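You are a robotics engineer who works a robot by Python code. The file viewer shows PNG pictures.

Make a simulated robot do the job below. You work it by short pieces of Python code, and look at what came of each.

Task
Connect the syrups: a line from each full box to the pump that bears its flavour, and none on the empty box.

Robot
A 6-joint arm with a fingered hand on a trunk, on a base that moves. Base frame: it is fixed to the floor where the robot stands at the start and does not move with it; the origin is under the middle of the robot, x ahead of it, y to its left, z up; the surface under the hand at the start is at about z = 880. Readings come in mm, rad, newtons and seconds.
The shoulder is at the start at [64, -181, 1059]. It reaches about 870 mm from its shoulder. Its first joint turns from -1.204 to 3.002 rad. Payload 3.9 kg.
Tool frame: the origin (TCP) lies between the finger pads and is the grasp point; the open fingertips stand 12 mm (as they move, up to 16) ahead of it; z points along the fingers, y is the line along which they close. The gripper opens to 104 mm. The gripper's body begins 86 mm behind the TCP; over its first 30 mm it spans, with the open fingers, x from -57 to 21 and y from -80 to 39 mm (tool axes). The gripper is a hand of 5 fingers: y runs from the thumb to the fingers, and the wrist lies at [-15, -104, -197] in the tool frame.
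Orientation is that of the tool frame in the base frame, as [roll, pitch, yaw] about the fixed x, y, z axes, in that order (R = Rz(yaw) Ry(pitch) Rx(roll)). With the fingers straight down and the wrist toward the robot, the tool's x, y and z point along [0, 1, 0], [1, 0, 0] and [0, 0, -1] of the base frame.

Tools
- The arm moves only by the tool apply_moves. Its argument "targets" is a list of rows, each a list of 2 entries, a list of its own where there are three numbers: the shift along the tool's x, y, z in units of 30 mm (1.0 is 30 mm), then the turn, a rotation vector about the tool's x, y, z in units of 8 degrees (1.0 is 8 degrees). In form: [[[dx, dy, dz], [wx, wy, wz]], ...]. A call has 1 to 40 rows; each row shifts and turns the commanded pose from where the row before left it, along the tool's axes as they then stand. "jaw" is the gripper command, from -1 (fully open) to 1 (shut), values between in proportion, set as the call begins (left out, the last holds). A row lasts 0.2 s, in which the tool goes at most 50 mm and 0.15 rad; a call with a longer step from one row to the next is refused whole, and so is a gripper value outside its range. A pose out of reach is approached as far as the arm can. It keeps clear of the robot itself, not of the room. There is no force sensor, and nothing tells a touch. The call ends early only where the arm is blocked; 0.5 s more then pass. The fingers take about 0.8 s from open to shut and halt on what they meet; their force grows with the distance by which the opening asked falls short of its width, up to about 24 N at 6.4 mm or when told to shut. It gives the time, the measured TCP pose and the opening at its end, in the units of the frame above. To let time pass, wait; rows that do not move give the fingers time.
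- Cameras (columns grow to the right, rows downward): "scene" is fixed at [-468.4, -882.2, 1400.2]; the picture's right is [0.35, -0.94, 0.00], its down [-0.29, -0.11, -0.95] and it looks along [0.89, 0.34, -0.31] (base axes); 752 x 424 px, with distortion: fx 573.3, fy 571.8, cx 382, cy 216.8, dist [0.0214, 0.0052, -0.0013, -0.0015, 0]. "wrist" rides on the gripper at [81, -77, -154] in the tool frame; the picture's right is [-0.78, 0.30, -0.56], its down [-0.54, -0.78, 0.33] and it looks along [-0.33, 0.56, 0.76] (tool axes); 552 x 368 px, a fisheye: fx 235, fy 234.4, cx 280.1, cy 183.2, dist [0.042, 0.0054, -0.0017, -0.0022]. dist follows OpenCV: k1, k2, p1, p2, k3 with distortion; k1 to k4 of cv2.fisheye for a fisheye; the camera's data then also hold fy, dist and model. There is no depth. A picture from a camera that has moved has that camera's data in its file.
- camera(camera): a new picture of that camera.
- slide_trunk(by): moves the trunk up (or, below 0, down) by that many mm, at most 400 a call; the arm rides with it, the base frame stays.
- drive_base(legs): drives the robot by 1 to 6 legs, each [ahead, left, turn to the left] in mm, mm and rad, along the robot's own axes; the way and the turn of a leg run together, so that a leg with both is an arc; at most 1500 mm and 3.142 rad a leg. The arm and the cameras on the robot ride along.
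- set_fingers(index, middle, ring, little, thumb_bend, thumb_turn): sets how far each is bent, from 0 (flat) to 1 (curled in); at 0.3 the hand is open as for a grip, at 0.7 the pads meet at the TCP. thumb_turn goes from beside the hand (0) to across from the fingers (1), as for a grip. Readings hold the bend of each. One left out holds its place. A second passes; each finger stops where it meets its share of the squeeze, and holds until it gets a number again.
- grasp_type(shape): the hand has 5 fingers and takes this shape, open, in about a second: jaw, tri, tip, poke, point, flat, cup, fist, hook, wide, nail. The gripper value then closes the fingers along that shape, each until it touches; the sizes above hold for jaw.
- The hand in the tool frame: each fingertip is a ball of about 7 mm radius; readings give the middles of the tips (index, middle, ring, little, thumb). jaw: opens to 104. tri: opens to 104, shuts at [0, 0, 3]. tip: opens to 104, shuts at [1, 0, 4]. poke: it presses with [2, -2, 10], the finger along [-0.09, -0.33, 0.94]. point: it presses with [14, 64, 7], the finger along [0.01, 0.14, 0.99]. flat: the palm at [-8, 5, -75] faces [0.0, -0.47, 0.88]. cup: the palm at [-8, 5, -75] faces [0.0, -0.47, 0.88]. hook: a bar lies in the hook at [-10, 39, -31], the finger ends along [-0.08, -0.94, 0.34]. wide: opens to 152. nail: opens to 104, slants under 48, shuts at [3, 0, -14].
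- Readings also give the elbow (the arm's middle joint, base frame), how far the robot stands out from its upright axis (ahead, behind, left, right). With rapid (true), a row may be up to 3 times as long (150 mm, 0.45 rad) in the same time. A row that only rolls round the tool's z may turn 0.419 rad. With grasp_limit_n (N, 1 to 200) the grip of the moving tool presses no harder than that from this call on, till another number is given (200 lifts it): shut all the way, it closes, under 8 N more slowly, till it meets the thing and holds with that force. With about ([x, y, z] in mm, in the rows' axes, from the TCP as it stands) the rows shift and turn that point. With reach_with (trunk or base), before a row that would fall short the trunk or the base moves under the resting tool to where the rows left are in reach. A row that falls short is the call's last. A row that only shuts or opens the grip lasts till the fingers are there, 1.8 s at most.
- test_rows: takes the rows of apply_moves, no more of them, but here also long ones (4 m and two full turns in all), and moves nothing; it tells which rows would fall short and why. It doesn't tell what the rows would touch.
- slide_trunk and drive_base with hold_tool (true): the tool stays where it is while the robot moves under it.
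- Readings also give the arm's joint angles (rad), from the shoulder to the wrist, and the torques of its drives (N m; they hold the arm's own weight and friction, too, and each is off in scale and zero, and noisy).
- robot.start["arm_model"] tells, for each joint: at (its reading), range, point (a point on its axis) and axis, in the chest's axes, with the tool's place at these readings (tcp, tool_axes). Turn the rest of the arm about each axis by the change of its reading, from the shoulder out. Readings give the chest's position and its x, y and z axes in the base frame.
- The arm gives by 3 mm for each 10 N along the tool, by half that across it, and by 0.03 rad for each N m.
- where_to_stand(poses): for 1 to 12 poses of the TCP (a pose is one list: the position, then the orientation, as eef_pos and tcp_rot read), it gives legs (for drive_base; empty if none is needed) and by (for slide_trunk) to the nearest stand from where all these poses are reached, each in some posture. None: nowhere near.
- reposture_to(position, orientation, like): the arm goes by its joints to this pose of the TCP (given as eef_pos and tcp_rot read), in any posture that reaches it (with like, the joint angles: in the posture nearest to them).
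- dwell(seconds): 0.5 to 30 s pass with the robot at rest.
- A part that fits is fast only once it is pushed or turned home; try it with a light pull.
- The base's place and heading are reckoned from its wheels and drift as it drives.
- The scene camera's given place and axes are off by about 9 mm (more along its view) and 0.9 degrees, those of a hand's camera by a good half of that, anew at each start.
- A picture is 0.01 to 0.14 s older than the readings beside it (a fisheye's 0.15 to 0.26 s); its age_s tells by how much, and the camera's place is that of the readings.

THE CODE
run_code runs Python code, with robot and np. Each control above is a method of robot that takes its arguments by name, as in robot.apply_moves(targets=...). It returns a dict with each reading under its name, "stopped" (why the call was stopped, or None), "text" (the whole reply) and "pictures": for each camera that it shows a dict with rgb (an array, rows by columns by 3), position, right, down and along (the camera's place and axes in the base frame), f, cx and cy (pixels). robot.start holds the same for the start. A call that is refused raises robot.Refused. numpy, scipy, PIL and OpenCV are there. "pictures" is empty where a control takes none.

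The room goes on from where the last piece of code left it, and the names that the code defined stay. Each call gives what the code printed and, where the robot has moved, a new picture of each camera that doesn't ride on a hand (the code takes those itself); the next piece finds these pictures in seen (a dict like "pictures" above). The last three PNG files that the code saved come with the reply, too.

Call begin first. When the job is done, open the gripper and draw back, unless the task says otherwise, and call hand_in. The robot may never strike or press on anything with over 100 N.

Request:
begin()

```text
The code runs in /workdir/runs/start0.
time: 0.0
eef_pos: [289.0, -384.3, 1223.5]
tcp_rot: [-3.141, -0.001, 1.57]
grip_width: 103.6
shape: jaw
bend: [0.3, 0.3, 0.3, 0.3, 0.3, 0.97]
fingertips: [[6.5, 57.9, 2.3], [-10.4, 58.8, 4.0], [-28.0, 58.8, 0.1], [-42.9, 56.4, -18.5], [0.8, -59.4, 2.3]]
joint angles: [0.96, 2.45, 0.0, 1.97, 2.436, -1.37, 0.255]
joint torques: [-0.78, 4.93, -0.07, -6.56, -0.88, 0.47, 0.03]
elbow: [-87.3, -392.1, 1264.4]
trunk travel left (down, up): [-175.0, 282.0]
robot x, y, heading: [0.4, -0.5, -0.003]
stands out: [365.0, 284.0, 284.0, 471.0]
chest position: [24.7, -3.5, 1065.9]
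chest axes: [[0.9784, 0.0007, -0.2066], [0.0, 1.0, 0.0034], [0.2066, -0.0033, 0.9784]]
at 0 s; pictures: scene
```

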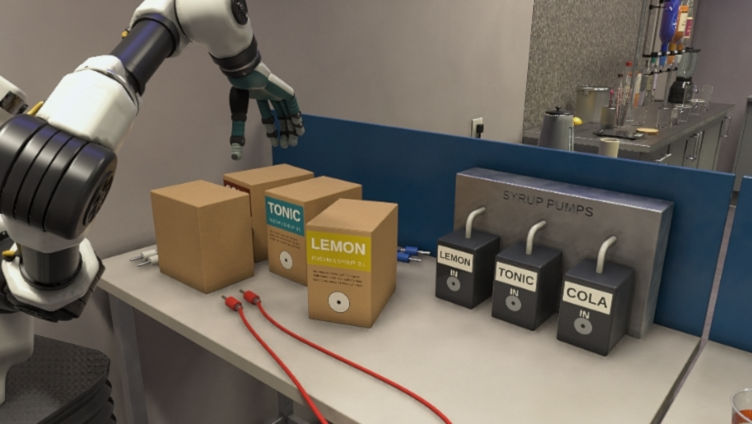

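```python
from PIL import Image
import json
print({k:v for k,v in robot.start.items() if k not in('pictures',)})
r=robot.camera(camera='wrist')
p=r['pictures']['wrist']
print({k:v for k,v in p.items() if k!='rgb'})
Image.fromarray(p['rgb']).resize((1104,736),Image.LANCZOS).save('w.png')
s=robot.start['pictures']['scene']
print({k:v for k,v in s.items() if k!='rgb'})
Image.fromarray(s['rgb']).resize((1504,848),Image.LANCZOS).save('s.png')
```

```text
{'stopped': None, 'text': 'time: 0.0\neef_pos: [289.0, -384.3, 1223.5]\ntcp_rot: [-3.141, -0.001, 1.57]\ngrip_width: 103.6\nshape: jaw\nbend: [0.3, 0.3, 0.3, 0.3, 0.3, 0.97]\nfingertips: [[6.5, 57.9, 2.3], [-10.4, 58.8, 4.0], [-28.0, 58.8, 0.1], [-42.9, 56.4, -18.5], [0.8, -59.4, 2.3]]\njoint angles: [0.96, 2.45, 0.0, 1.97, 2.436, -1.37, 0.255]\njoint torques: [-0.78, 4.93, -0.07, -6.56, -0.88, 0.47, 0.03]\nelbow: [-87.3, -392.1, 1264.4]\ntrunk travel left (down, up): [-175.0, 282.0]\nrobot x, y, heading: [0.4, -0.5, -0.003]\nstands out: [365.0, 284.0, 284.0, 471.0]\nchest position: [24.7, -3.5, 1065.9]\nchest axes: [[0.9784, 0.0007, -0.2066], [0.0, 1.0, 0.0034], [0.2066, -0.0033, 0.9784]]', 'time': 0.0, 'eef_pos': [289.0, -384.3, 1223.5], 'tcp_rot': [-3.141, -0.001, 1.57], 'grip_width': 103.6, 'shape': 'jaw', 'bend': [0.3, 0.3, 0.3, 0.3, 0.3, 0.97], 'fingertips': [[6.5, 57.9, 2.3], [-10.4, 58.8, 4.0], [-28.0, 58.8, 0.1], [-42.9, 56.4, -18.5], [0.8, -59.4, 2.3]], 'joint angles': [0.96, 2.45, 0.0, 1.97, 2.436, -1.37, 0.255], 'joint torques': [-0.78, 4.93, -0.07, -6.56, -0.88, 0.47, 0.03], 'elbow': [-87.3, -392.1, 1264.4], 'trunk travel left (down, up)': [-175.0, 282.0], 'robot x, y, heading': [0.4, -0.5, -0.003], 'stands out': [365.0, 284.0, 284.0, 471.0], 'chest position': [24.7, -3.5, 1065.9], 'chest axes': [[0.9784, 0.0007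, -0.2066], [0.0, 1.0, 0.0034], [0.2066, -0.0033, 0.9784]], 'arm_model': {'at': [0.96063, 2.45044, 0.0, 1.96995, 2.43648, -1.37026, 0.25464], 'range': [[-1.15192, 2.96706], [-0.40143, 2.56563], [0.0, 0.0], [0.03491, 2.51327], [-2.86234, 2.86234], [-2.00713, 2.00713], [-3.00197, 3.00197]], 'point': [[39.4, -108.0, 1.4], [39.4, -177.7, 1.6], [-23.4, -240.8, 45.6], [-152.7, -388.0, 172.8], [-88.4, -381.3, 251.1], [81.1, -389.6, 383.3], [122.6, -389.9, 347.1]], 'axis': [[-0.0007, -1.0, 0.0033], [-0.5728, -0.0023, -0.8197], [0.0, 0.0, 0.0], [-0.5219, 0.7721, 0.3626], [0.7734, 0.2491, 0.5829], [0.1643, -0.9669, 0.1952], [0.754, -0.0045, -0.6569]], 'slides': [False, False, False, False, False, False, False], 'tcp': [224.1, -375.8, 211.8], 'tool_axes': [[0.0012, 1.0, -0.0055], [0.9784, 0.0, 0.2069], [0.2069, -0.0057, -0.9784]]}}
{'position': array([ 212.4, -301.7, 1376.3]), 'right': array([ 0.296 , -0.777 ,  0.5555]), 'down': array([-0.7764, -0.5345, -0.3339]), 'along': array([ 0.5564, -0.3325, -0.7615]), 'f': 235.0, 'cx': 280.1, 'cy': 183.2, 'fy': 234.4, 'dist': array([ 0.042 ,  0.0054, -0.0017, -0.0022]), 'model': 'fisheye', 'age_s': 0.221}
{'position': array([-468.4, -882.2, 1400.2]), 'right': array([ 0.3528, -0.9357,  0.    ]), 'down': array([-0.2908, -0.1097, -0.9505]), 'along': array([ 0.8893,  0.3353, -0.3108]), 'f': 573.3, 'cx': 382.0, 'cy': 216.8, 'fy': 571.8, 'dist': array([ 0.0214,  0.0052, -0.0013, -0.0015,  0.    ]), 'model': 'radial', 'age_s': 0.087}
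at 0 s; pictures: w.png, s.png
```

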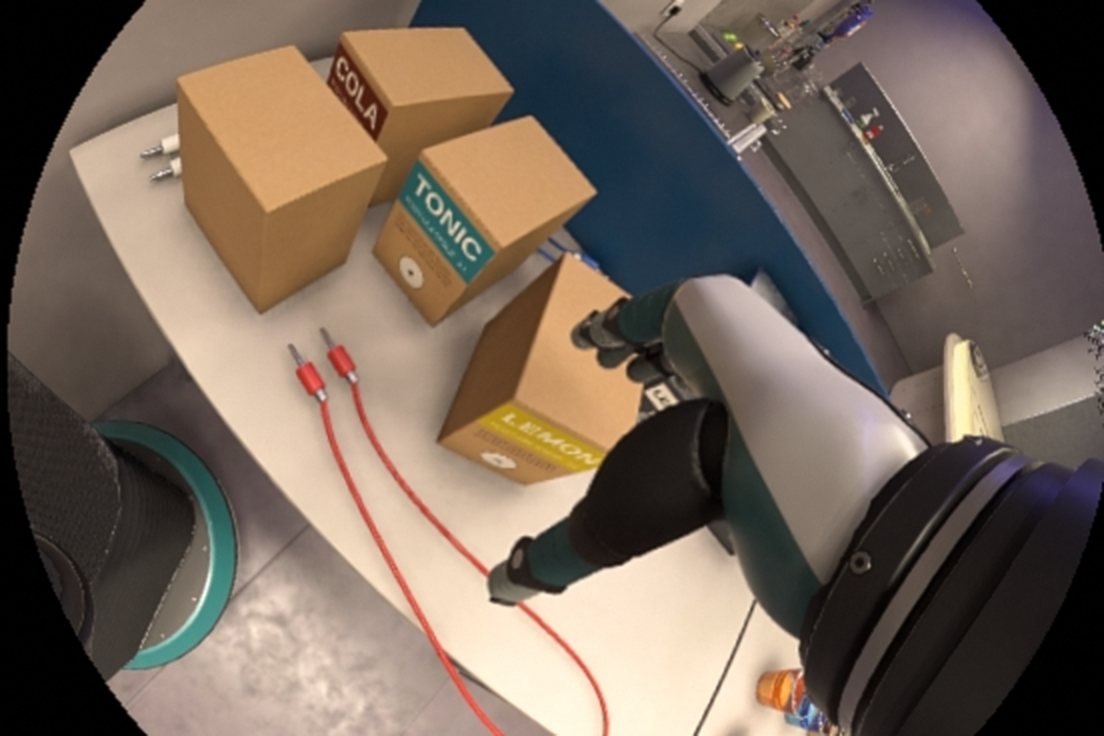

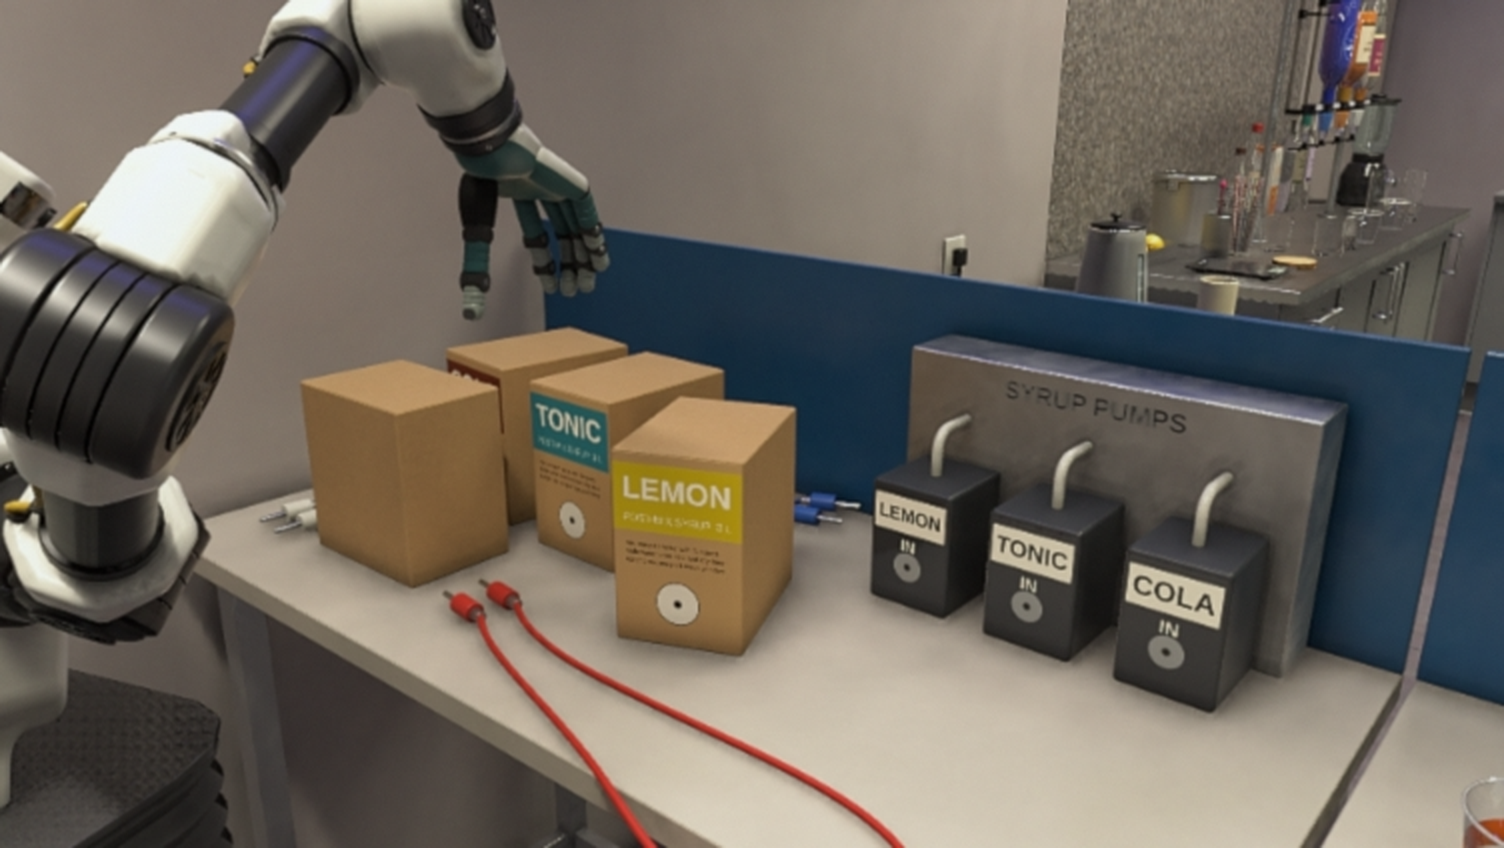

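```python
import cv2
from scipy.spatial.transform import Rotation as Ro
def ray(p,u,v):
    K=np.array([[p['f'],0,p['cx']],[0,p['fy'],p['cy']],[0,0,1]])
    pt=np.array([[[u,v]]],float)
    if p['model']=='fisheye':
        xd=(u-p['cx'])/p['f']; yd=(v-p['cy'])/p['fy']; td=np.hypot(xd,yd); k=p['dist']; t=td
        for i in range(30):
            t=td/(1+k[0]*t**2+k[1]*t**4+k[2]*t**6+k[3]*t**8)
        s=np.sin(t)/max(td,1e-9)
        d=np.array([xd*s,yd*s,np.cos(t)])
    else:
        x,y=cv2.undistortPoints(pt,K,np.array(p['dist']))[0,0]
        d=np.array([x,y,1.])
    d=d[0]*np.array(p['right'])+d[1]*np.array(p['down'])+d[2]*np.array(p['along'])
    return np.array(p['position'],float),d/np.linalg.norm(d)
def proj(p,X):
    X=np.atleast_2d(np.array(X,float))-p['position']
    c=np.stack([X@p['right'],X@p['down'],X@p['along']],1)
    if p['model']=='fisheye':
        rr=np.hypot(c[:,0],c[:,1]); t=np.arctan2(rr,c[:,2]); k=p['dist']
        td=t*(1+k[0]*t**2+k[1]*t**4+k[2]*t**6+k[3]*t**8)
        return np.stack([p['cx']+p['f']*td*c[:,0]/rr,p['cy']+p['fy']*td*c[:,1]/rr],1)
    K=np.array([[p['f'],0,p['cx']],[0,p['fy'],p['cy']],[0,0,1]])
    return cv2.projectPoints(c,np.zeros(3),np.zeros(3),K,np.array(p['dist']))[0][:,0]
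def onz(p,u,v,z=880):
    o,d=ray(p,u,v); return o+d*(z-o[2])/d[2]
def tri(obs):
    A=np.zeros((3,3));b=np.zeros(3);rs=[]
    for p,u,v in obs:
        o,d=ray(p,u,v);M=np.eye(3)-np.outer(d,d);A+=M;b+=M@o;rs.append((o,M))
    X=np.linalg.solve(A,b)
    return X,[round(float(np.linalg.norm(M@(X-o))),1) for o,M in rs]
np.set_printoptions(precision=1,suppress=True,linewidth=160)
S0=s;W0=p
for n,a,b in [('plainTop near',(399,414),(266,211)),('plainTop L',(301,382),(178,78)),('plain top far',(403,361),(293,46)),('plain top R',(498,389),(387,158)),('plain bot',(413,585),(261,313)),
  ('tonic port',(571,520),(411,271)),('lemon port',(678,604),(498,460)),('red1',(466,607),(310,378)),('red2',(503,595),(341,361)),('lemon bl',(618,636),(439,441)),('lemon br',(741,655),(525,485)),('tonic tl',(531,380),(421,151)),('tonic tr',(608,402),(497,251)),('tonic back r',(724,370),(597,191)),('cola tl',(447,348),(343,33)),('cola back l',(569,327),(465,28)),('cola back r',(627,344),(513,91))]:
    print(n,*tri([(S0,a[0]/2,a[1]/2),(W0,b[0]/2,b[1]/2)]))
for n,a in [('pump lemon bl',(872,596)),('br',(944,617)),('tonic bl',(985,633)),('br',(1067,660)),('cola bl',(1114,679)),('br',(1212,712)),('table corner',(204,521)),('table edge',(600,795)),('blue',(820,505)),('blue',(805,520)),('white',(300,515))]:
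    print(n,onz(S0,a[0]/2,a[1]/2))
```

```text
plainTop near [ 402.4 -172.9 1071.3] [2.9, 2.9]
plainTop L [ 455.1  -13.5 1074.4] [0.4, 0.4]
plain top far [ 570.4  -51.9 1072.9] [1.3, 1.3]
plain top R [ 519.  -210.  1069.1] [1.5, 1.5]
plain bot [ 405.  -170.3  887.5] [0.3, 0.3]
tonic port [ 533.2 -281.9  926. ] [0.1, 0.1]
lemon port [ 393.4 -471.6  923.2] [1.5, 1.5]
red1 [ 373.3 -255.6  892.5] [0.0, 0.0]
red2 [ 408.9 -273.5  891.9] [0.6, 0.6]
lemon bl [ 392.3 -411.1  881. ] [0.8, 0.8]
lemon br [ 399.  -531.9  879.7] [1.0, 1.0]
tonic tl [ 551.  -228.9 1071.6] [3.0, 3.0]
tonic tr [ 507.9 -342.4 1069.1] [5.3, 5.3]
tonic back r [ 679.5 -400.9 1067.8] [0.9, 0.9]
cola tl [ 628.1  -70.2 1076.2] [1.4, 1.4]
cola back l [ 787.1 -143.  1074.4] [0.2, 0.2]
cola back r [ 737.2 -249.4 1070.9] [2.0, 2.0]
pump lemon bl [ 559.9 -612.   880. ]
br [ 540.  -690.4  880. ]
tonic bl [ 521.3 -734.   880. ]
br [ 496.  -812.9  880. ]
cola bl [ 476.3 -855.5  880. ]
br [ 449.7 -936.1  880. ]
table corner [476.4 177.3 880. ]
table edge [ 168.2 -512.4  880. ]
blue [ 780.1 -484.9  880. ]
blue [ 727.9 -483.1  880. ]
white [530.7  86.  880. ]
at 0 s; pictures: none, as the robot has not moved
```

```python
last=dict(robot.start)
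def upd(r):
    global last
    if 'eef_pos' in r: last=r
    return r
def cur():
    return np.array(last['eef_pos'],float),Ro.from_euler('xyz',last['tcp_rot']).as_matrix()
def eul(R): return Ro.from_matrix(R).as_euler('xyz').tolist()
def rows_to(P,R,p0=None,R0=None,step=40,astep=0.12,nmin=1):
    if p0 is None: p0,R0=cur()
    P=np.array(P,float)
    rv=Ro.from_matrix(R0.T@R).as_rotvec()
    n=int(max(nmin,np.ceil(np.linalg.norm(P-p0)/step),np.ceil(np.linalg.norm(rv)/astep)))
    rows=[];Rc=R0.copy();dR=Ro.from_rotvec(rv/n).as_matrix()
    for i in range(n):
        d=Rc.T@((P-p0)/n)
        rows.append([(d/30).tolist(),(np.degrees(rv/n)/8).tolist()])
        Rc=Rc@dR
    return rows
def path_rows(wps,**k):
    p0,R0=cur();rows=[]
    for P,R in wps:
        if R is None:R=R0
        rows+=rows_to(P,R,p0,R0,**k);p0=np.array(P,float);R0=R
    return rows
def st(r=None):
    r=r or last
    print('t',r['time'],'pos',r['eef_pos'],'rot',r['tcp_rot'],'w',r['grip_width'],'stop',r.get('stopped'),'\n  q',r['joint angles'],'tau',r['joint torques'],'elbow',r['elbow'])
def go(P,R=None,step=40,astep=0.12,quiet=False,**k):
    if R is None:R=cur()[1]
    rows=rows_to(P,R,step=step,astep=astep)
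    for i in range(0,len(rows),40):
        r=upd(robot.apply_moves(targets=rows[i:i+40],**k))
        if r['stopped']:break
    if not quiet or r['stopped']: st(r)
    return r
def test(wps):
    rows=path_rows(wps,step=150,astep=0.4)
    r=robot.test_rows(targets=rows);print(r['text']);return r
pics={}
def snap(name,cam='wrist',scale=2,save=True):
    r=robot.camera(camera=cam);p=r['pictures'][cam];pics[name]=p
    if save:
        h,w=p['rgb'].shape[:2]
        Image.fromarray(p['rgb']).resize((w*scale,h*scale),Image.LANCZOS).save(name+'.png')
    return p
def crop(p,box,scale=6,name='c'):
    if isinstance(p,str):p=pics[p]
    im=Image.fromarray(p['rgb']).crop(box);im.resize((im.width*scale,im.height*scale),Image.BICUBIC).save(name+'.png')
pics['S0']=S0;pics['W0']=W0
P0,R0=cur()
CAMP=R0.T@(W0['position']-P0);CAMR=R0.T@np.stack([W0['right'],W0['down'],W0['along']],1)
print(CAMP,CAMR.round(3).tolist())
def Rz(d):return Ro.from_euler('z',d,degrees=True).as_matrix()
def Rax(a,d):return Ro.from_rotvec(np.array(a,float)/np.linalg.norm(a)*np.radians(d)).as_matrix()
RD=np.array([[0,1,0],[1,0,0],[0,0,-1.]])
for P,R in [([450,-100,1250],RD),([450,50,1230],RD),([500,130,1200],RD),([500,130,1200],Rz(-30)@RD)]:
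    test([(P,R)])
```

```text
[  82.7  -76.8 -152.7] [[-0.776, -0.535, -0.333], [0.296, -0.776, 0.557], [-0.556, 0.334, 0.761]]
would fall short: row 1, 2, 3 (row 1: joint 2 at its end (1 is at the shoulder); short by 80.0 mm and 0.0 rad; no clear posture reaches the last pose from here; it does with the base 141.0 mm ahead and 141.0 to the left and the trunk moved by 150.0; with reach_with the robot looks for a place from which the rows are in reach)
fingertips at the last pose, as now bent (base frame): [[507.0, -92.0, 1249.0], [508.0, -109.0, 1248.0], [508.0, -126.0, 1252.0], [506.0, -141.0, 1271.0], [390.0, -98.0, 1250.0]]
would fall short: row 1, 2, 3, 4 (row 1: joint 2 at its end (1 is at the shoulder); short by 86.0 mm and 0.0 rad; no clear posture reaches the last pose from here; it does with the base -212.0 mm ahead and 212.0 to the left and the trunk moved by 150.0; with reach_with the robot looks for a place from which the rows are in reach)
fingertips at the last pose, as now bent (base frame): [[507.0, 58.0, 1229.0], [508.0, 41.0, 1228.0], [508.0, 24.0, 1232.0], [506.0, 9.0, 1251.0], [390.0, 52.0, 1230.0]]
would fall short: row 1, 2, 3, 4 (row 1: joint 2 at its end (1 is at the shoulder); short by 106.0 mm and 0.0 rad; no clear posture reaches the last pose from here; it does with the base 424.0 mm ahead and 424.0 to the left; with reach_with the robot looks for a place from which the rows are in reach)
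fingertips at the last pose, as now bent (base frame): [[557.0, 138.0, 1199.0], [558.0, 121.0, 1198.0], [558.0, 104.0, 1202.0], [556.0, 89.0, 1221.0], [440.0, 132.0, 1200.0]]
would fall short: row 1, 2, 3, 4 (row 1: joint 2 at its end (1 is at the shoulder); short by 109.0 mm and 0.105 rad; no clear posture reaches the last pose from here; it does with the base 424.0 mm ahead and 424.0 to the left; with reach_with the robot looks for a place from which the rows are in reach)
fingertips at the last pose, as now bent (base frame): [[552.0, 108.0, 1199.0], [545.0, 93.0, 1198.0], [536.0, 78.0, 1202.0], [527.0, 66.0, 1221.0], [448.0, 161.0, 1200.0]]
at 0 s; pictures: scene
```

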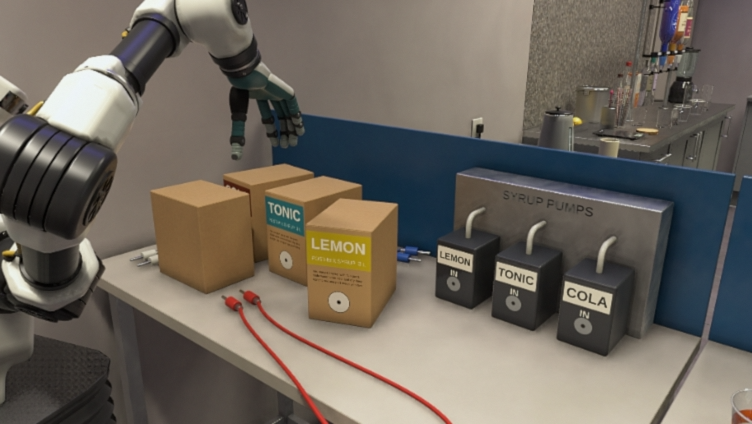

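```python
AM=robot.start['arm_model']
Q0=np.array(AM['at']);RNG=np.array(AM['range']);PT=np.array(AM['point']);AX=np.array(AM['axis']);
AXn=np.array([a/np.linalg.norm(a) if np.linalg.norm(a)>0 else a for a in AX])
TC=np.array(AM['tcp']);TA=np.array(AM['tool_axes']).T
print(TA, AM.keys())
def chest(r=None):
    r=r or last
    return np.array(r['chest position'],float),np.array(r['chest axes']).T
def rodr(a,t):
    K=np.array([[0,-a[2],a[1]],[a[2],0,-a[0]],[-a[1],a[0],0]])
    return np.eye(3)+np.sin(t)*K+(1-np.cos(t))*K@K
def fk(q,ch=None,full=False):
    cp,cR=ch or chest()
    R=cR.copy();t=cp.copy();pts=[];axs=[]
    for i in range(7):
        pts.append(R@PT[i]+t);axs.append(R@AXn[i])
        if i==2:continue
        Ri=rodr(AXn[i],q[i]-Q0[i]);t=t+R@(PT[i]-Ri@PT[i]);R=R@Ri
    if full:return R@TC+t,R@TA,np.array(pts),np.array(axs)
    return R@TC+t,R@TA
print(fk(Q0,full=True))
IDX=[0,1,3,4,5,6]
def ik(P,R,q0,ch=None,it=60):
    q=np.array(q0,float).copy()
    for k in range(it):
        p,Rm,pts,axs=fk(q,ch,True)
        e=np.r_[(P-p)/300,Ro.from_matrix(R@Rm.T).as_rotvec()]
        if np.linalg.norm(e)<1e-3:return q,True
        J=np.array([np.r_[np.cross(axs[i],p-pts[i])/300,axs[i]] for i in IDX]).T
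        dq=J.T@np.linalg.solve(J@J.T+0.003*np.eye(6),e)
        m=np.abs(dq).max()
        if m>0.5:dq*=0.5/m
        q[IDX]+=dq;q=np.clip(q,RNG[:,0],RNG[:,1])
    return q,False
def allik(P,R,ch=None,n=30):
    rs=np.random.RandomState(0);out=[]
    for i in range(n):
        q0=rs.uniform(RNG[:,0],RNG[:,1]) if i else last['joint angles']
        q,ok=ik(np.array(P,float),R,q0,ch,40)
        if ok and not any(np.abs(q-o).max()<0.1 for o in out):out.append(q)
    return out
def showik(P,R,ch=None):
    for q in allik(P,R,ch):
        print('  q',np.array2string(q,precision=2),'elbow',fk(q,ch,True)[2][3],'wrist',fk(q,ch,True)[2][5])
for P,R in [(P0,R0),([450,-100,1250],RD),([400,-260,900],RD),([400,-500,900],RD),([400,-500,900],Rz(90)@RD),([400,-500,900],Rz(-90)@RD),([600,-500,900],Rz(-90)@RD),([600,-500,900],RD)]:
    print(P);showik(P,R)
```

```text
[[ 0.   1.   0.2]
 [ 1.   0.  -0. ]
 [-0.   0.2 -1. ]] dict_keys(['at', 'range', 'point', 'axis', 'slides', 'tcp', 'tool_axes'])
(array([ 287.7, -379.8, 1225.5]), array([[ 0.,  1.,  0.],
       [ 1.,  0., -0.],
       [-0.,  0., -1.]]), array([[  63.5, -111.5, 1058.8],
       [  63.6, -181.2, 1058.7],
       [  11.2, -244.5, 1114.5],
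       [ -89. , -392.2, 1265.2],
       [  -9.9, -385.7, 1328.5],
       [ 183.2, -394.3, 1422.8],
       [ 216.4, -394.5, 1378.8]]), array([[-0. , -1. , -0. ],
       [-0.7,  0. , -0.7],
       [ 0. ,  0. ,  0. ],
       [-0.4,  0.8,  0.5],
       [ 0.9,  0.2,  0.4],
       [ 0.2, -1. ,  0.2],
       [ 0.6, -0. , -0.8]]))
[ 289.  -384.3 1223.5]
  q [ 0.96  2.43  0.    1.97  2.42 -1.38  0.26] elbow [ -86.1 -398.6 1260.7] wrist [ 184.8 -399.2 1420.9]
[450, -100, 1250]
[400, -260, 900]
  q [ 0.19  2.1   0.    2.32 -1.75  0.76 -2.13] elbow [  95.9 -466.8 1225.5] wrist [ 295.5 -275.2 1097.3]
  q [ 0.57  1.33  0.    2.33 -1.94  1.52 -2.41] elbow [ 119.3 -502.6  995.5] wrist [ 295.5 -275.1 1097.2]
[400, -500, 900]
[400, -500, 900]
  q [-0.21  1.85  0.    1.14 -0.56  1.61  1.07] elbow [ 127.9 -499.1 1131. ] wrist [ 414.9 -604.4 1097.2]
  q [-0.16  2.07  0.    1.35  2.76 -1.49 -1.89] elbow [ 148.1 -472.5 1194.3] wrist [ 414.9 -604.3 1097.3]
[400, -500, 900]
  q [ 0.22  1.58  0.    2.22  1.05 -1.95  2.11] elbow [  93.3 -512.1 1062.7] wrist [ 384.8 -395.6 1097.2]
  q [ 0.1   1.97  0.    1.83 -1.84  1.55 -1.26] elbow [ 106.3 -486.8 1182.1] wrist [ 384.8 -395.6 1097.3]
[600, -500, 900]
  q [ 1.26  0.35  0.    1.06 -0.47 -1.9   1.08] elbow [ 348.1 -293.5  928.9] wrist [ 585.1 -395.5 1097.3]
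[600, -500, 900]
  q [ 1.03  0.75  0.    1.44  0.74 -1.66 -0.09] elbow [ 261.8 -406.8  916.4] wrist [ 495.5 -514.9 1097.3]
  q [ 1.07  0.92  0.    1.11 -2.25  1.5   2.78] elbow [ 235.9 -444.2  951.2] wrist [ 495.5 -515.  1097.2]
  q [-0.45  2.42  0.    1.38  2.71 -0.42 -0.31] elbow [ 240.  -399.3 1236.8] wrist [ 495.5 -514.9 1097.3]
  q [-0.48  2.18  0.    1.2  -0.38  0.54  2.53] elbow [ 206.9 -452.3 1186.7] wrist [ 495.5 -515.  1097.2]
at 0 s; pictures: none, as the robot has not moved
```

```python
CH={0:chest()}
r=upd(robot.slide_trunk(by=150));print(r['text'])
CH[150]=chest()
snap('w1')
A_=np.array([0.913,-0.408,0]);L_=np.array([0.408,0.913,0])
for P,R in [([450,-100,1250],RD),([450,-100,1200],Rz(20)@RD),([480,60,1150],Rz(-24)@RD),([480,60,1150],RD),([480,60,1150],Rz(30)@RD),([600,-300,1200],RD),([600,-100,1200],RD)]:
    print(P);showik(P,R)
```

```text
time: 2.5
eef_pos: [288.9, -384.1, 1373.7]
tcp_rot: [3.139, 0.002, 1.572]
grip_width: 103.6
shape: jaw
bend: [0.3, 0.3, 0.3, 0.3, 0.3, 0.97]
fingertips: [[6.5, 57.9, 2.3], [-10.4, 58.8, 4.0], [-28.0, 58.8, 0.1], [-42.9, 56.4, -18.5], [0.8, -59.4, 2.3]]
joint angles: [0.668, 2.473, 0.0, 1.951, 2.426, -1.251, 0.241]
joint torques: [0.02, 5.85, -0.23, -7.25, -0.8, 0.53, -0.01]
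elbow: [-101.8, -387.9, 1447.6]
trunk travel left (down, up): [-325.0, 132.0]
robot x, y, heading: [0.4, -0.5, -0.003]
stands out: [364.0, 284.0, 284.0, 465.0]
chest position: [-18.1, -5.6, 1220.4]
chest axes: [[0.9989, 0.0002, -0.0477], [0.0, 1.0, 0.0036], [0.0477, -0.0036, 0.9989]]
[450, -100, 1250]
[450, -100, 1200]
[480, 60, 1150]
[480, 60, 1150]
[480, 60, 1150]
[600, -300, 1200]
[600, -100, 1200]
at 2 s; pictures: scene, w1.png
```

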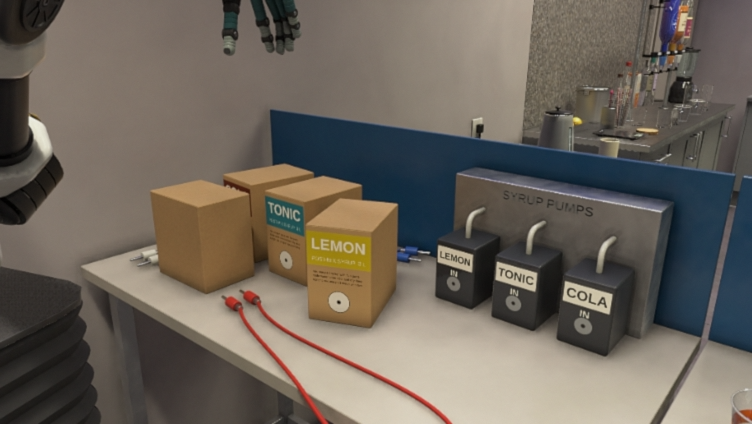

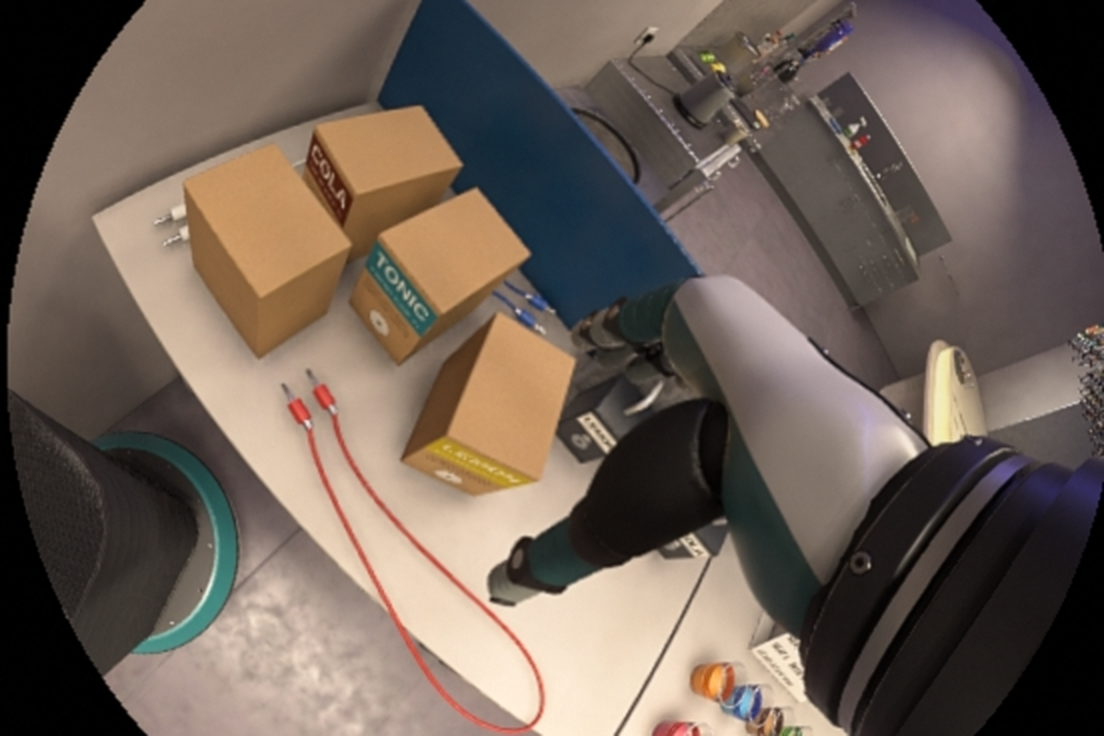

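```python
def skew(a): return np.array([[0,-a[2],a[1]],[a[2],0,-a[0]],[-a[1],a[0],0]])
KK=[skew(a) for a in AXn];KK2=[k@k for k in KK]
def fkv(q):
    n=len(q);R=np.tile(np.eye(3),(n,1,1));t=np.zeros((n,3));pts=[];axs=[]
    for i in range(7):
        pts.append(R@PT[i]+t);axs.append(R@AXn[i])
        if i==2:continue
        d=q[:,i]-Q0[i]
        Ri=np.eye(3)+np.sin(d)[:,None,None]*KK[i]+(1-np.cos(d))[:,None,None]*KK2[i]
        t=t+np.einsum('nij,nj->ni',R,PT[i]-Ri@PT[i]);R=R@Ri
    return R@TC+t,R@TA,np.stack(pts,1),np.stack(axs,1)
def ikv(P,R,q,it=40,lim=None):
    # P,R in chest frame, arrays
    q=q.copy();lo,hi=(RNG[:,0],RNG[:,1]) if lim is None else lim
    for k in range(it):
        p,Rm,pts,axs=fkv(q)
        e=np.concatenate([(P-p)/300,Ro.from_matrix(R@Rm.transpose(0,2,1)).as_rotvec()],1)
        J=np.concatenate([np.cross(axs,p[:,None]-pts)/300,axs],2).transpose(0,2,1)[:,:,IDX]
        lam=0.0003+0.05*np.minimum((e**2).sum(1),1)
        dq=np.einsum('nji,nj->ni',J,np.linalg.solve(J@J.transpose(0,2,1)+lam[:,None,None]*np.eye(6),e[...,None])[...,0])
        m=np.abs(dq).max(1);dq*=np.minimum(1,0.6/np.maximum(m,1e-9))[:,None]
        q[:,IDX]+=dq
        for j in (4,6): q[:,j]=(q[:,j]+np.pi)%(2*np.pi)-np.pi
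        q=np.clip(q,lo,hi)
    p,Rm,pts,axs=fkv(q)
    e=np.concatenate([(P-p)/300,Ro.from_matrix(R@Rm.transpose(0,2,1)).as_rotvec()],1)
    return q,np.linalg.norm(e,axis=1)
def allik(P,R,ch=None,n=60):
    cp,cR=ch or chest()
    rs=np.random.RandomState(0);q=rs.uniform(RNG[:,0],RNG[:,1],(n,7));q[0]=last['joint angles']
    q,e=ikv(np.tile(cR.T@(np.array(P,float)-cp),(n,1)),np.tile(cR.T@R,(n,1,1)),q)
    out=[]
    for a,b in zip(q,e):
        if b<3e-3 and not any(np.abs(a-o).max()<0.1 for o in out):out.append(a)
    return out
import time
t=time.time()
for P,R in [([450,-100,1250],RD),([480,60,1150],RD),([600,-300,1200],RD),([400,-500,900],RD),([400,-300,900],RD),([500,-300,900],RD),([500,-400,900],RD)]:
    print(P);showik(P,R)
print(time.time()-t)
rs=np.random.RandomState(1);q=rs.uniform(RNG[:,0],RNG[:,1],(200000,7));p_,R_,pts,axs=fkv(q)
import matplotlib;matplotlib.use('Agg');import matplotlib.pyplot as plt
fig,ax=plt.subplots(2,3,figsize=(15,10))
W=pts[:,5]
for a,z in zip(ax.flat,[-350,-250,-150,-50,50,200]):
    m=np.abs(W[:,2]-z)<20;a.scatter(-W[m,1],W[m,0],s=2,c=q[m,1]);a.set_title(str(z));a.set_xlim(-300,900);a.set_ylim(-400,800);a.grid()
plt.savefig('ws.png',dpi=70)
crop('w1',(330,290,440,368),8,'c')
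```

```text
[450, -100, 1250]
[480, 60, 1150]
[600, -300, 1200]
[400, -500, 900]
[400, -300, 900]
  q [-0.73  1.88  0.    2.32  0.22 -0.71  1.71] elbow [ 111.7 -499.2 1269.4] wrist [ 295.5 -314.9 1097.2]
  q [-0.02  1.15  0.    2.11 -2.29  1.15 -2.61] elbow [  41.6 -485.6 1082.9] wrist [ 295.6 -315.  1097.2]
  q [-0.03  0.57  0.    2.36  0.42 -1.55  0.39] elbow [  29.2 -362.1  939.4] wrist [ 295.6 -314.9 1097.3]
[500, -300, 900]
  q [-0.87  2.37  0.    1.93  0.01 -0.36  2.36] elbow [ 228.  -414.2 1339.5] wrist [ 395.5 -315.  1097.2]
  q [ 0.34  0.72  0.    1.79 -2.46  1.39 -2.99] elbow [ 121.3 -400.6  988.8] wrist [ 395.5 -315.  1097.2]
  q [ 0.33  0.3   0.    1.99  0.28 -1.61  0.12] elbow [ 137.5 -282.4  924.3] wrist [ 395.6 -314.9 1097.3]
[500, -400, 900]
  q [-0.82  2.11  0.    1.8   0.24 -0.21  1.88] elbow [ 169.3 -468.1 1305.6] wrist [ 395.5 -414.9 1097.2]
  q [ 0.27  0.69  0.    1.88  0.63 -1.39  0.2 ] elbow [ 105.8 -394.8  977.4] wrist [ 395.6 -414.9 1097.3]
  q [-0.84  2.5   0.    1.67 -2.76  0.07 -1.02] elbow [ 244.2 -382.8 1364.2] wrist [ 395.6 -415.  1097.3]
0.4450528621673584
Traceback (most recent call last):
  File "code6", line 43, in <module>
    import matplotlib;matplotlib.use('Agg');import matplotlib.pyplot as plt
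    ^^^^^^^^^^^^^^^^^
ModuleNotFoundError: No module named 'matplotlib'
at 2 s; pictures: none, as the robot has not moved
```

```python
W=pts[:,5]
tiles=[]
for z in [-350,-250,-150,-50,50,200]:
    im=np.full((400,400,3),255,np.uint8)
    for g in range(-400,900,100):
        cv2.line(im,(int((g+300)/3),0),(int((g+300)/3),400),(200,200,200) if g else (0,0,0));cv2.line(im,(0,int((800-g)/3)),(400,int((800-g)/3)),(200,200,200) if g else (0,0,0))
    m=np.abs(W[:,2]-z)<20
    for w,qq in zip(W[m],q[m]):
        c=int((qq[1]+0.4)/3*255);cv2.circle(im,(int((-w[1]+300)/3),int((800-w[0])/3)),1,(c,0,255-c),-1)
    cv2.putText(im,str(z),(5,20),0,0.7,(0,0,0),2);tiles.append(im)
Image.fromarray(np.vstack([np.hstack(tiles[:3]),np.hstack(tiles[3:])])).save('ws.png')
crop('w1',(330,290,440,368),8,'c')
```

```text
at 2 s; pictures: ws.png, c.png
```

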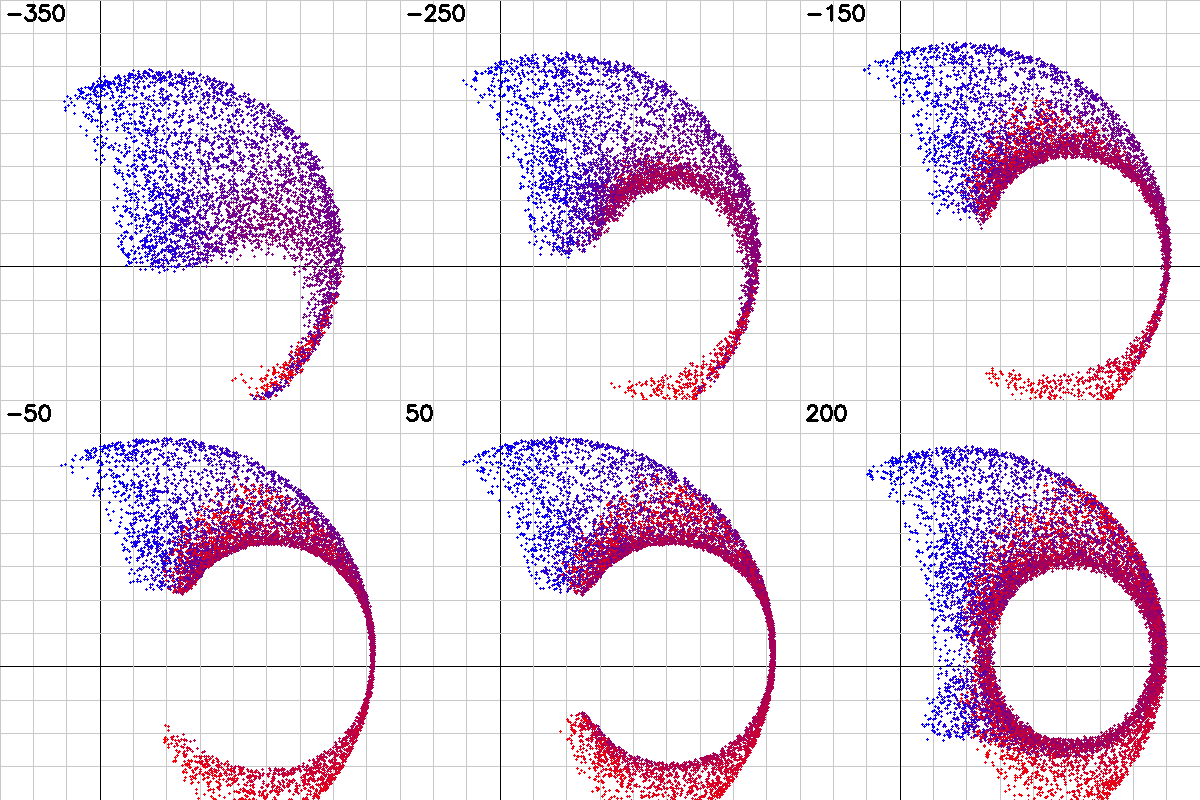

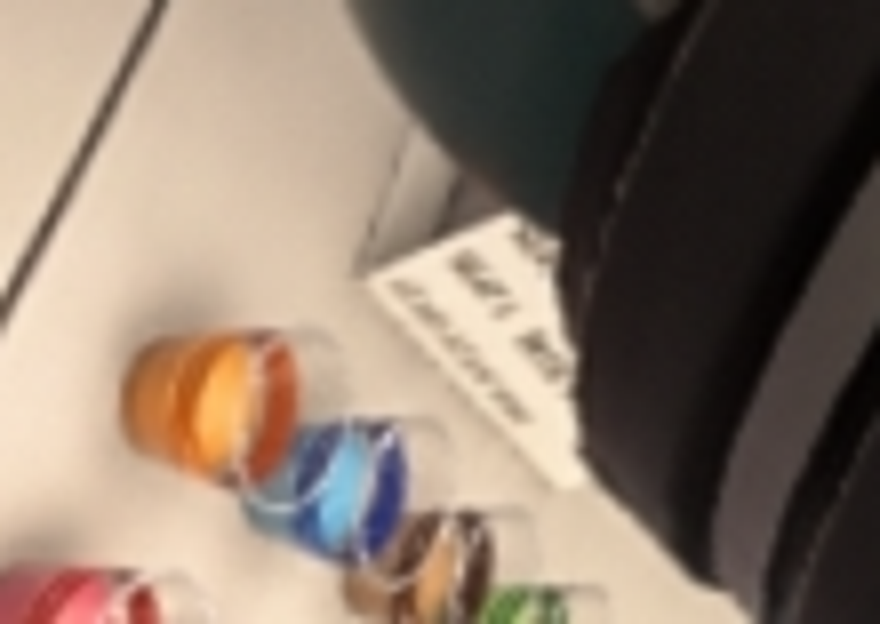

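```python
r=upd(robot.slide_trunk(by=125));print(r['text'])
CH[275]=chest()
r=upd(robot.drive_base(legs=[[0,0,0.7]]));print(r['text'])
snap('w2')
```

```text
time: 4.5
eef_pos: [287.5, -384.5, 1498.6]
tcp_rot: [3.139, 0.002, 1.572]
grip_width: 103.6
shape: jaw
bend: [0.3, 0.3, 0.3, 0.3, 0.3, 0.97]
fingertips: [[6.5, 57.9, 2.3], [-10.4, 58.8, 4.0], [-28.0, 58.8, 0.1], [-42.9, 56.4, -18.5], [0.8, -59.4, 2.3]]
joint angles: [0.581, 2.484, 0.0, 1.943, 2.429, -1.215, 0.236]
joint torques: [0.31, 6.01, -0.02, -7.3, -0.85, 0.52, -0.03]
elbow: [-107.7, -382.6, 1584.0]
trunk travel left (down, up): [-450.0, 7.0]
robot x, y, heading: [0.4, -0.5, -0.003]
stands out: [363.0, 284.0, 284.0, 463.0]
chest position: [-30.7, -4.9, 1345.3]
chest axes: [[1.0, 0.0, 0.0004], [0.0, 1.0, 0.0037], [-0.0004, -0.0037, 1.0]]
time: 7.0
eef_pos: [468.3, -101.9, 1498.9]
tcp_rot: [3.138, 0.003, 2.29]
grip_width: 103.6
shape: jaw
bend: [0.3, 0.3, 0.3, 0.3, 0.3, 0.97]
fingertips: [[6.5, 57.9, 2.3], [-10.4, 58.8, 4.0], [-28.0, 58.8, 0.1], [-42.9, 56.4, -18.5], [0.8, -59.4, 2.3]]
joint angles: [0.579, 2.487, 0.0, 1.939, 2.431, -1.216, 0.232]
joint torques: [1.12, 5.52, -0.09, -7.11, -0.97, 0.44, 0.03]
elbow: [169.6, -361.4, 1584.0]
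trunk travel left (down, up): [-449.0, 8.0]
robot x, y, heading: [0.5, -0.6, 0.714]
stands out: [363.0, 312.0, 296.0, 461.0]
chest position: [-19.7, -23.3, 1345.0]
chest axes: [[0.753, 0.658, 0.0008], [-0.658, 0.753, 0.0034], [0.0016, -0.0031, 1.0]]
at 7 s; pictures: scene, w2.png
```

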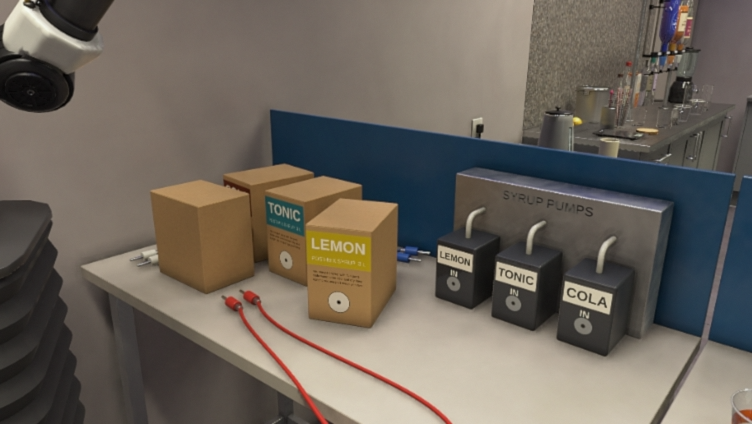

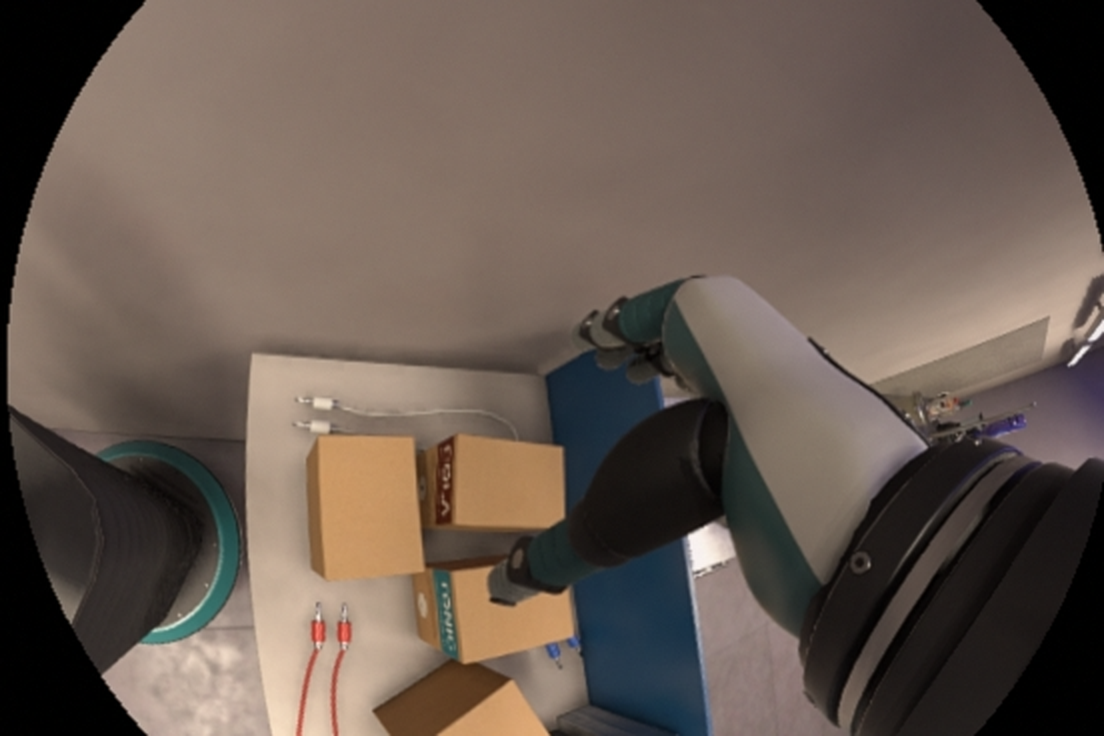

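```python
p=pics['w2']
def al(X): X=np.array(X);return np.array([X@A_,X@L_,X[2]])
for n,a,z in [('wall floor',(60,429),0),('wall floor',(240,441),0),('corner',(252,353),880),('back corner',(546,375),880),('edge',(272,730),880),('white1',(323,403),890),('white2',(320,427),890),('red1',(318,632),890),('red2',(345,632),890),('blue',(554,652),890),('part top',(709,730),1170),('part bot',(590,700),880),('plain',(317,435),1070),('plain',(414,437),1070),('plain',(424,572),1070),('plain',(328,579),1070),('cola',(458,435),1070),('cola',(563,445),1070),('cola',(453,526),1070),('cola',(563,527),1070),('tonic',(451,568),1070),('tonic',(463,663),1070),('tonic',(574,639),1070)]:
    X=onz(p,a[0]/2,a[1]/2,z);print(n,X,al(X))
X,e=tri([(S0,272/1,110),(pics['w1'],424/2,2/2)]);print(X,e)
def Ral(yaw=0): return Rz(-24.08+yaw)
def fromal(a,l,z): return A_*a+L_*l+np.array([0,0,z])
for yaw in (0,30,60,90):
  for camal in ([480,290,1300],[480,300,1400]):
    R=Ral(yaw)@RD;P=fromal(*camal)-R@CAMP
    print(yaw,camal,P,al(P));showik(P,R)
```

```text
wall floor [-214.9  440.2    0. ] [-375.8  314.2    0. ]
wall floor [377.7 239.1   0. ] [247.3 372.4   0. ]
corner [422.3 197.4 880. ] [305.  352.6 880. ]
back corner [964.4  18.1 880. ] [873.2 410.  880. ]
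edge [ 238.3 -355.9  880. ] [ 362.8 -227.7  880. ]
white1 [511.6  83.4 890. ] [433.  284.9 890. ]
white2 [494.4  47.2 890. ] [432.2 244.8 890. ]
red1 [ 372.5 -244.8  890. ] [439.9 -71.5 890. ]
red2 [ 409.9 -261.8  890. ] [481.1 -71.8 890. ]
blue [ 719.9 -477.6  890. ] [ 852.2 -142.3  890. ]
part top [ 754.5 -615.6 1170. ] [ 940.1 -254.2 1170. ]
part bot [ 747.8 -618.6  880. ] [ 935.1 -259.7  880. ]
plain [ 455.1    6.6 1070. ] [ 412.8  191.7 1070. ]
plain [ 573.8  -33.2 1070. ] [ 537.5  203.8 1070. ]
plain [ 516.9 -196.4 1070. ] [ 552.1   31.6 1070. ]
plain [ 405.3 -156.6 1070. ] [ 433.9   22.4 1070. ]
cola [ 634.3  -50.1 1070. ] [ 599.6  213.  1070. ]
cola [ 792.3 -120.4 1070. ] [ 772.5  213.3 1070. ]
cola [ 577.4 -159.1 1070. ] [ 592.1   90.3 1070. ]
cola [ 733.2 -231.6 1070. ] [ 763.9   87.7 1070. ]
tonic [ 551.7 -207.1 1070. ] [ 588.2   36.  1070. ]
tonic [ 510.9 -325.7 1070. ] [ 599.3  -89.  1070. ]
tonic [ 672.  -388.1 1070. ] [ 771.9  -80.2 1070. ]
[ 857.6  -61.6 1192.2] [10.7, 10.7]
0 [480, 290, 1300] [ 592.9  -37.9 1147.3] [ 556.8  207.3 1147.3]
  q [-0.45  2.25  0.    2.24  1.13 -1.13  2.27] elbow [ 384.4 -249.2 1519.8] wrist [ 491.4   -8.9 1344.5]
  q [-0.49  2.44  0.    1.83 -1.65  0.93 -1.26] elbow [ 376.8 -198.  1554.5] wrist [ 491.4   -9.  1344.6]
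0 [480, 300, 1400] [ 597.   -28.8 1247.3] [ 556.8  217.3 1247.3]
  q [-0.24  2.45  0.    2.18  1.48 -1.08  2.05] elbow [ 333.1 -231.6 1586.5] wrist [ 495.5    0.2 1444.5]
  q [-0.29  2.48  0.    1.76 -1.43  1.05 -1.53] elbow [ 337.7 -217.9 1587.8] wrist [ 495.5    0.1 1444.6]
30 [480, 290, 1300] [ 641.4   -5.4 1147.3] [ 587.8  256.8 1147.3]
  q [-0.48  2.16  0.    2.07  0.98 -0.8   1.76] elbow [ 391.5 -265.8 1495.3] wrist [ 539.   -31.  1344.5]
  q [ 0.52  0.99  0.    1.76 -2.5   1.69 -2.5 ] elbow [ 396.2 -263.2 1202.8] wrist [ 539.1  -31.1 1344.6]
  q [-0.52  2.34  0.    1.67 -1.61  0.6  -1.89] elbow [ 388.6 -220.  1530.6] wrist [ 539.1  -31.1 1344.6]
  q [ 0.51  0.59  0.    1.95  0.25 -1.89  0.62] elbow [ 368.4 -165.2 1120.2] wrist [ 539.1  -31.  1344.6]
30 [480, 300, 1400] [ 645.5    3.7 1247.3] [ 587.8  266.8 1247.3]
  q [-0.29  2.35  0.    2.03  1.38 -0.78  1.53] elbow [ 353.3 -247.7 1559.5] wrist [ 543.1  -21.9 1444.6]
  q [ 0.84  0.89  0.    1.7  -2.59  1.96 -2.66] elbow [ 428.1 -210.1 1230. ] wrist [ 543.1  -22.  1444.6]
  q [-0.34  2.37  0.    1.6  -1.33  0.75 -2.18] elbow [ 358.  -234.4 1561.3] wrist [ 543.2  -22.  1444.6]
60 [480, 290, 1300] [ 667.2   47.  1147.3] [ 590.   315.1 1147.3]
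  q [-0.61  2.31  0.    1.86  1.19 -0.29  1.22] elbow [ 401.8 -215.9 1512.3] wrist [ 591.4  -26.4 1344.6]
  q [ 0.62  0.58  0.    1.77  0.54 -1.73  0.18] elbow [ 386.8 -146.9 1139.5] wrist [ 591.4  -26.4 1344.6]
60 [480, 300, 1400] [ 671.3   56.1 1247.3] [ 590.   325.1 1247.3]
  q [-0.45  2.54  0.    1.78  2.05 -0.35  0.58] elbow [ 358.8 -177.4 1579.4] wrist [ 595.5  -17.2 1444.6]
  q [ 0.92  0.52  0.    1.69  0.48 -1.95  0.11] elbow [ 420.5  -91.6 1195.4] wrist [ 595.5  -17.2 1444.6]
90 [480, 290, 1300] [ 663.4  105.3 1147.3] [ 562.7  366.8 1147.3]
  q [ 0.81  0.68  0.    1.23 -2.23  1.58  2.57] elbow [ 420.4 -152.8 1191.7] wrist [ 634.4    3.7 1344.5]
  q [ 0.78  0.5   0.    1.57  0.76 -1.75 -0.31] elbow [ 401.3 -101.1 1160.9] wrist [ 634.4    3.8 1344.6]
  q [-0.81  2.4   0.    1.46  0.2   0.41  1.87] elbow [ 422.6 -171.4 1492.1] wrist [ 634.4    3.8 1344.5]
90 [480, 300, 1400] [ 667.5  114.4 1247.3] [ 562.7  376.8 1247.3]
  q [ 1.08  0.64  0.    1.16 -2.32  1.77  2.59] elbow [ 443.7 -117.  1246.8] wrist [ 638.5   12.9 1444.5]
  q [ 1.05  0.45  0.    1.47  0.7  -1.93 -0.3 ] elbow [ 427.   -58.7 1223. ] wrist [ 638.5   13.  1444.6]
  q [-0.67  2.45  0.    1.33  0.02  0.64  2.12] elbow [ 401.7 -170.3 1528.6] wrist [ 638.5   12.9 1444.5]
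at 7 s; pictures: none, as the robot has not moved
```

```python
R=Ral(0)@RD;P=fromal(480,290,1340)-R@CAMP
def simpath(wps,ch=None,q0=None,step=20,astep=0.06,show=True,p0R0=None):
    cp,cR=ch or chest();q=np.array(last['joint angles'] if q0 is None else q0,float)
    p0,R0=p0R0 or (cur() if q0 is None else fk(q,ch));out=[];okall=True
    for P,R in wps:
        P=np.array(P,float);R=R0 if R is None else R
        rv=Ro.from_matrix(R0.T@R).as_rotvec();n=int(max(1,np.ceil(np.linalg.norm(P-p0)/step),np.ceil(np.linalg.norm(rv)/astep)))
        for i in range(1,n+1):
            Pi=p0+(P-p0)*i/n;Ri=R0@Ro.from_rotvec(rv*i/n).as_matrix()
            qq,e=ikv((cR.T@(Pi-cp))[None],(cR.T@Ri)[None],q[None],it=8)
            jump=np.abs(qq[0]-q).max();q=qq[0];out.append(q)
            if e[0]>0.01 or (jump>0.6):
                okall=False
                if show:print(' FAIL at',Pi,'err',round(e[0],3),'jump',round(jump,2),np.array2string(q,precision=2))
                return False,np.array(out)
        p0,R0=P,R
        if show:print(' wp',P,np.array2string(q,precision=2),'elbow',fk(q,ch,True)[2][3])
    return okall,np.array(out)
simpath([(P,R)])
test([(P,R)])
```

```text
wp [ 592.9  -37.9 1187.3] [-0.34  2.28  0.    2.24  1.25 -1.15  2.18] elbow [ 366.6 -254.2 1540.6]
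every row is in reach
fingertips at the last pose, as now bent (base frame): [[649.0, -53.0, 1186.0], [643.0, -69.0, 1185.0], [636.0, -85.0, 1189.0], [628.0, -98.0, 1208.0], [540.0, -11.0, 1187.0]]
at 7 s; pictures: scene
```

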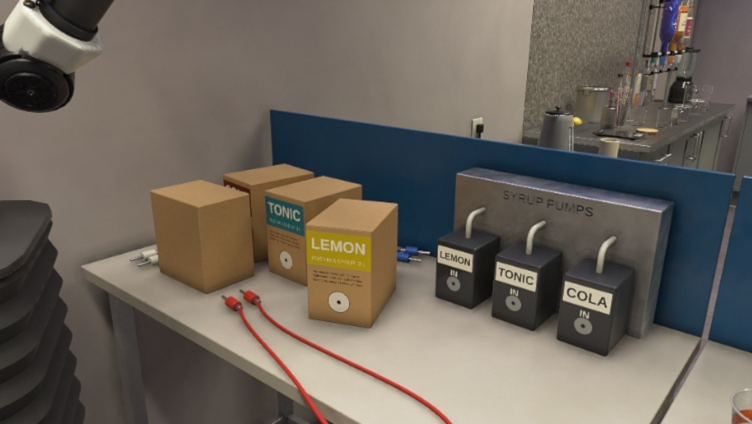

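```python
go(P,R);snap('w3')
```

```text
t 9.5 pos [595.3, -35.1, 1186.3] rot [3.138, 0.004, 1.151] w 103.5 stop None 
  q [-0.346, 2.316, 0.0, 2.243, 1.255, -1.134, 2.197] tau [8.96, 7.5, 0.22, -4.65, -0.88, -0.29, 0.02] elbow [366.5, -243.3, 1548.1]
at 10 s; pictures: scene, w3.png
```

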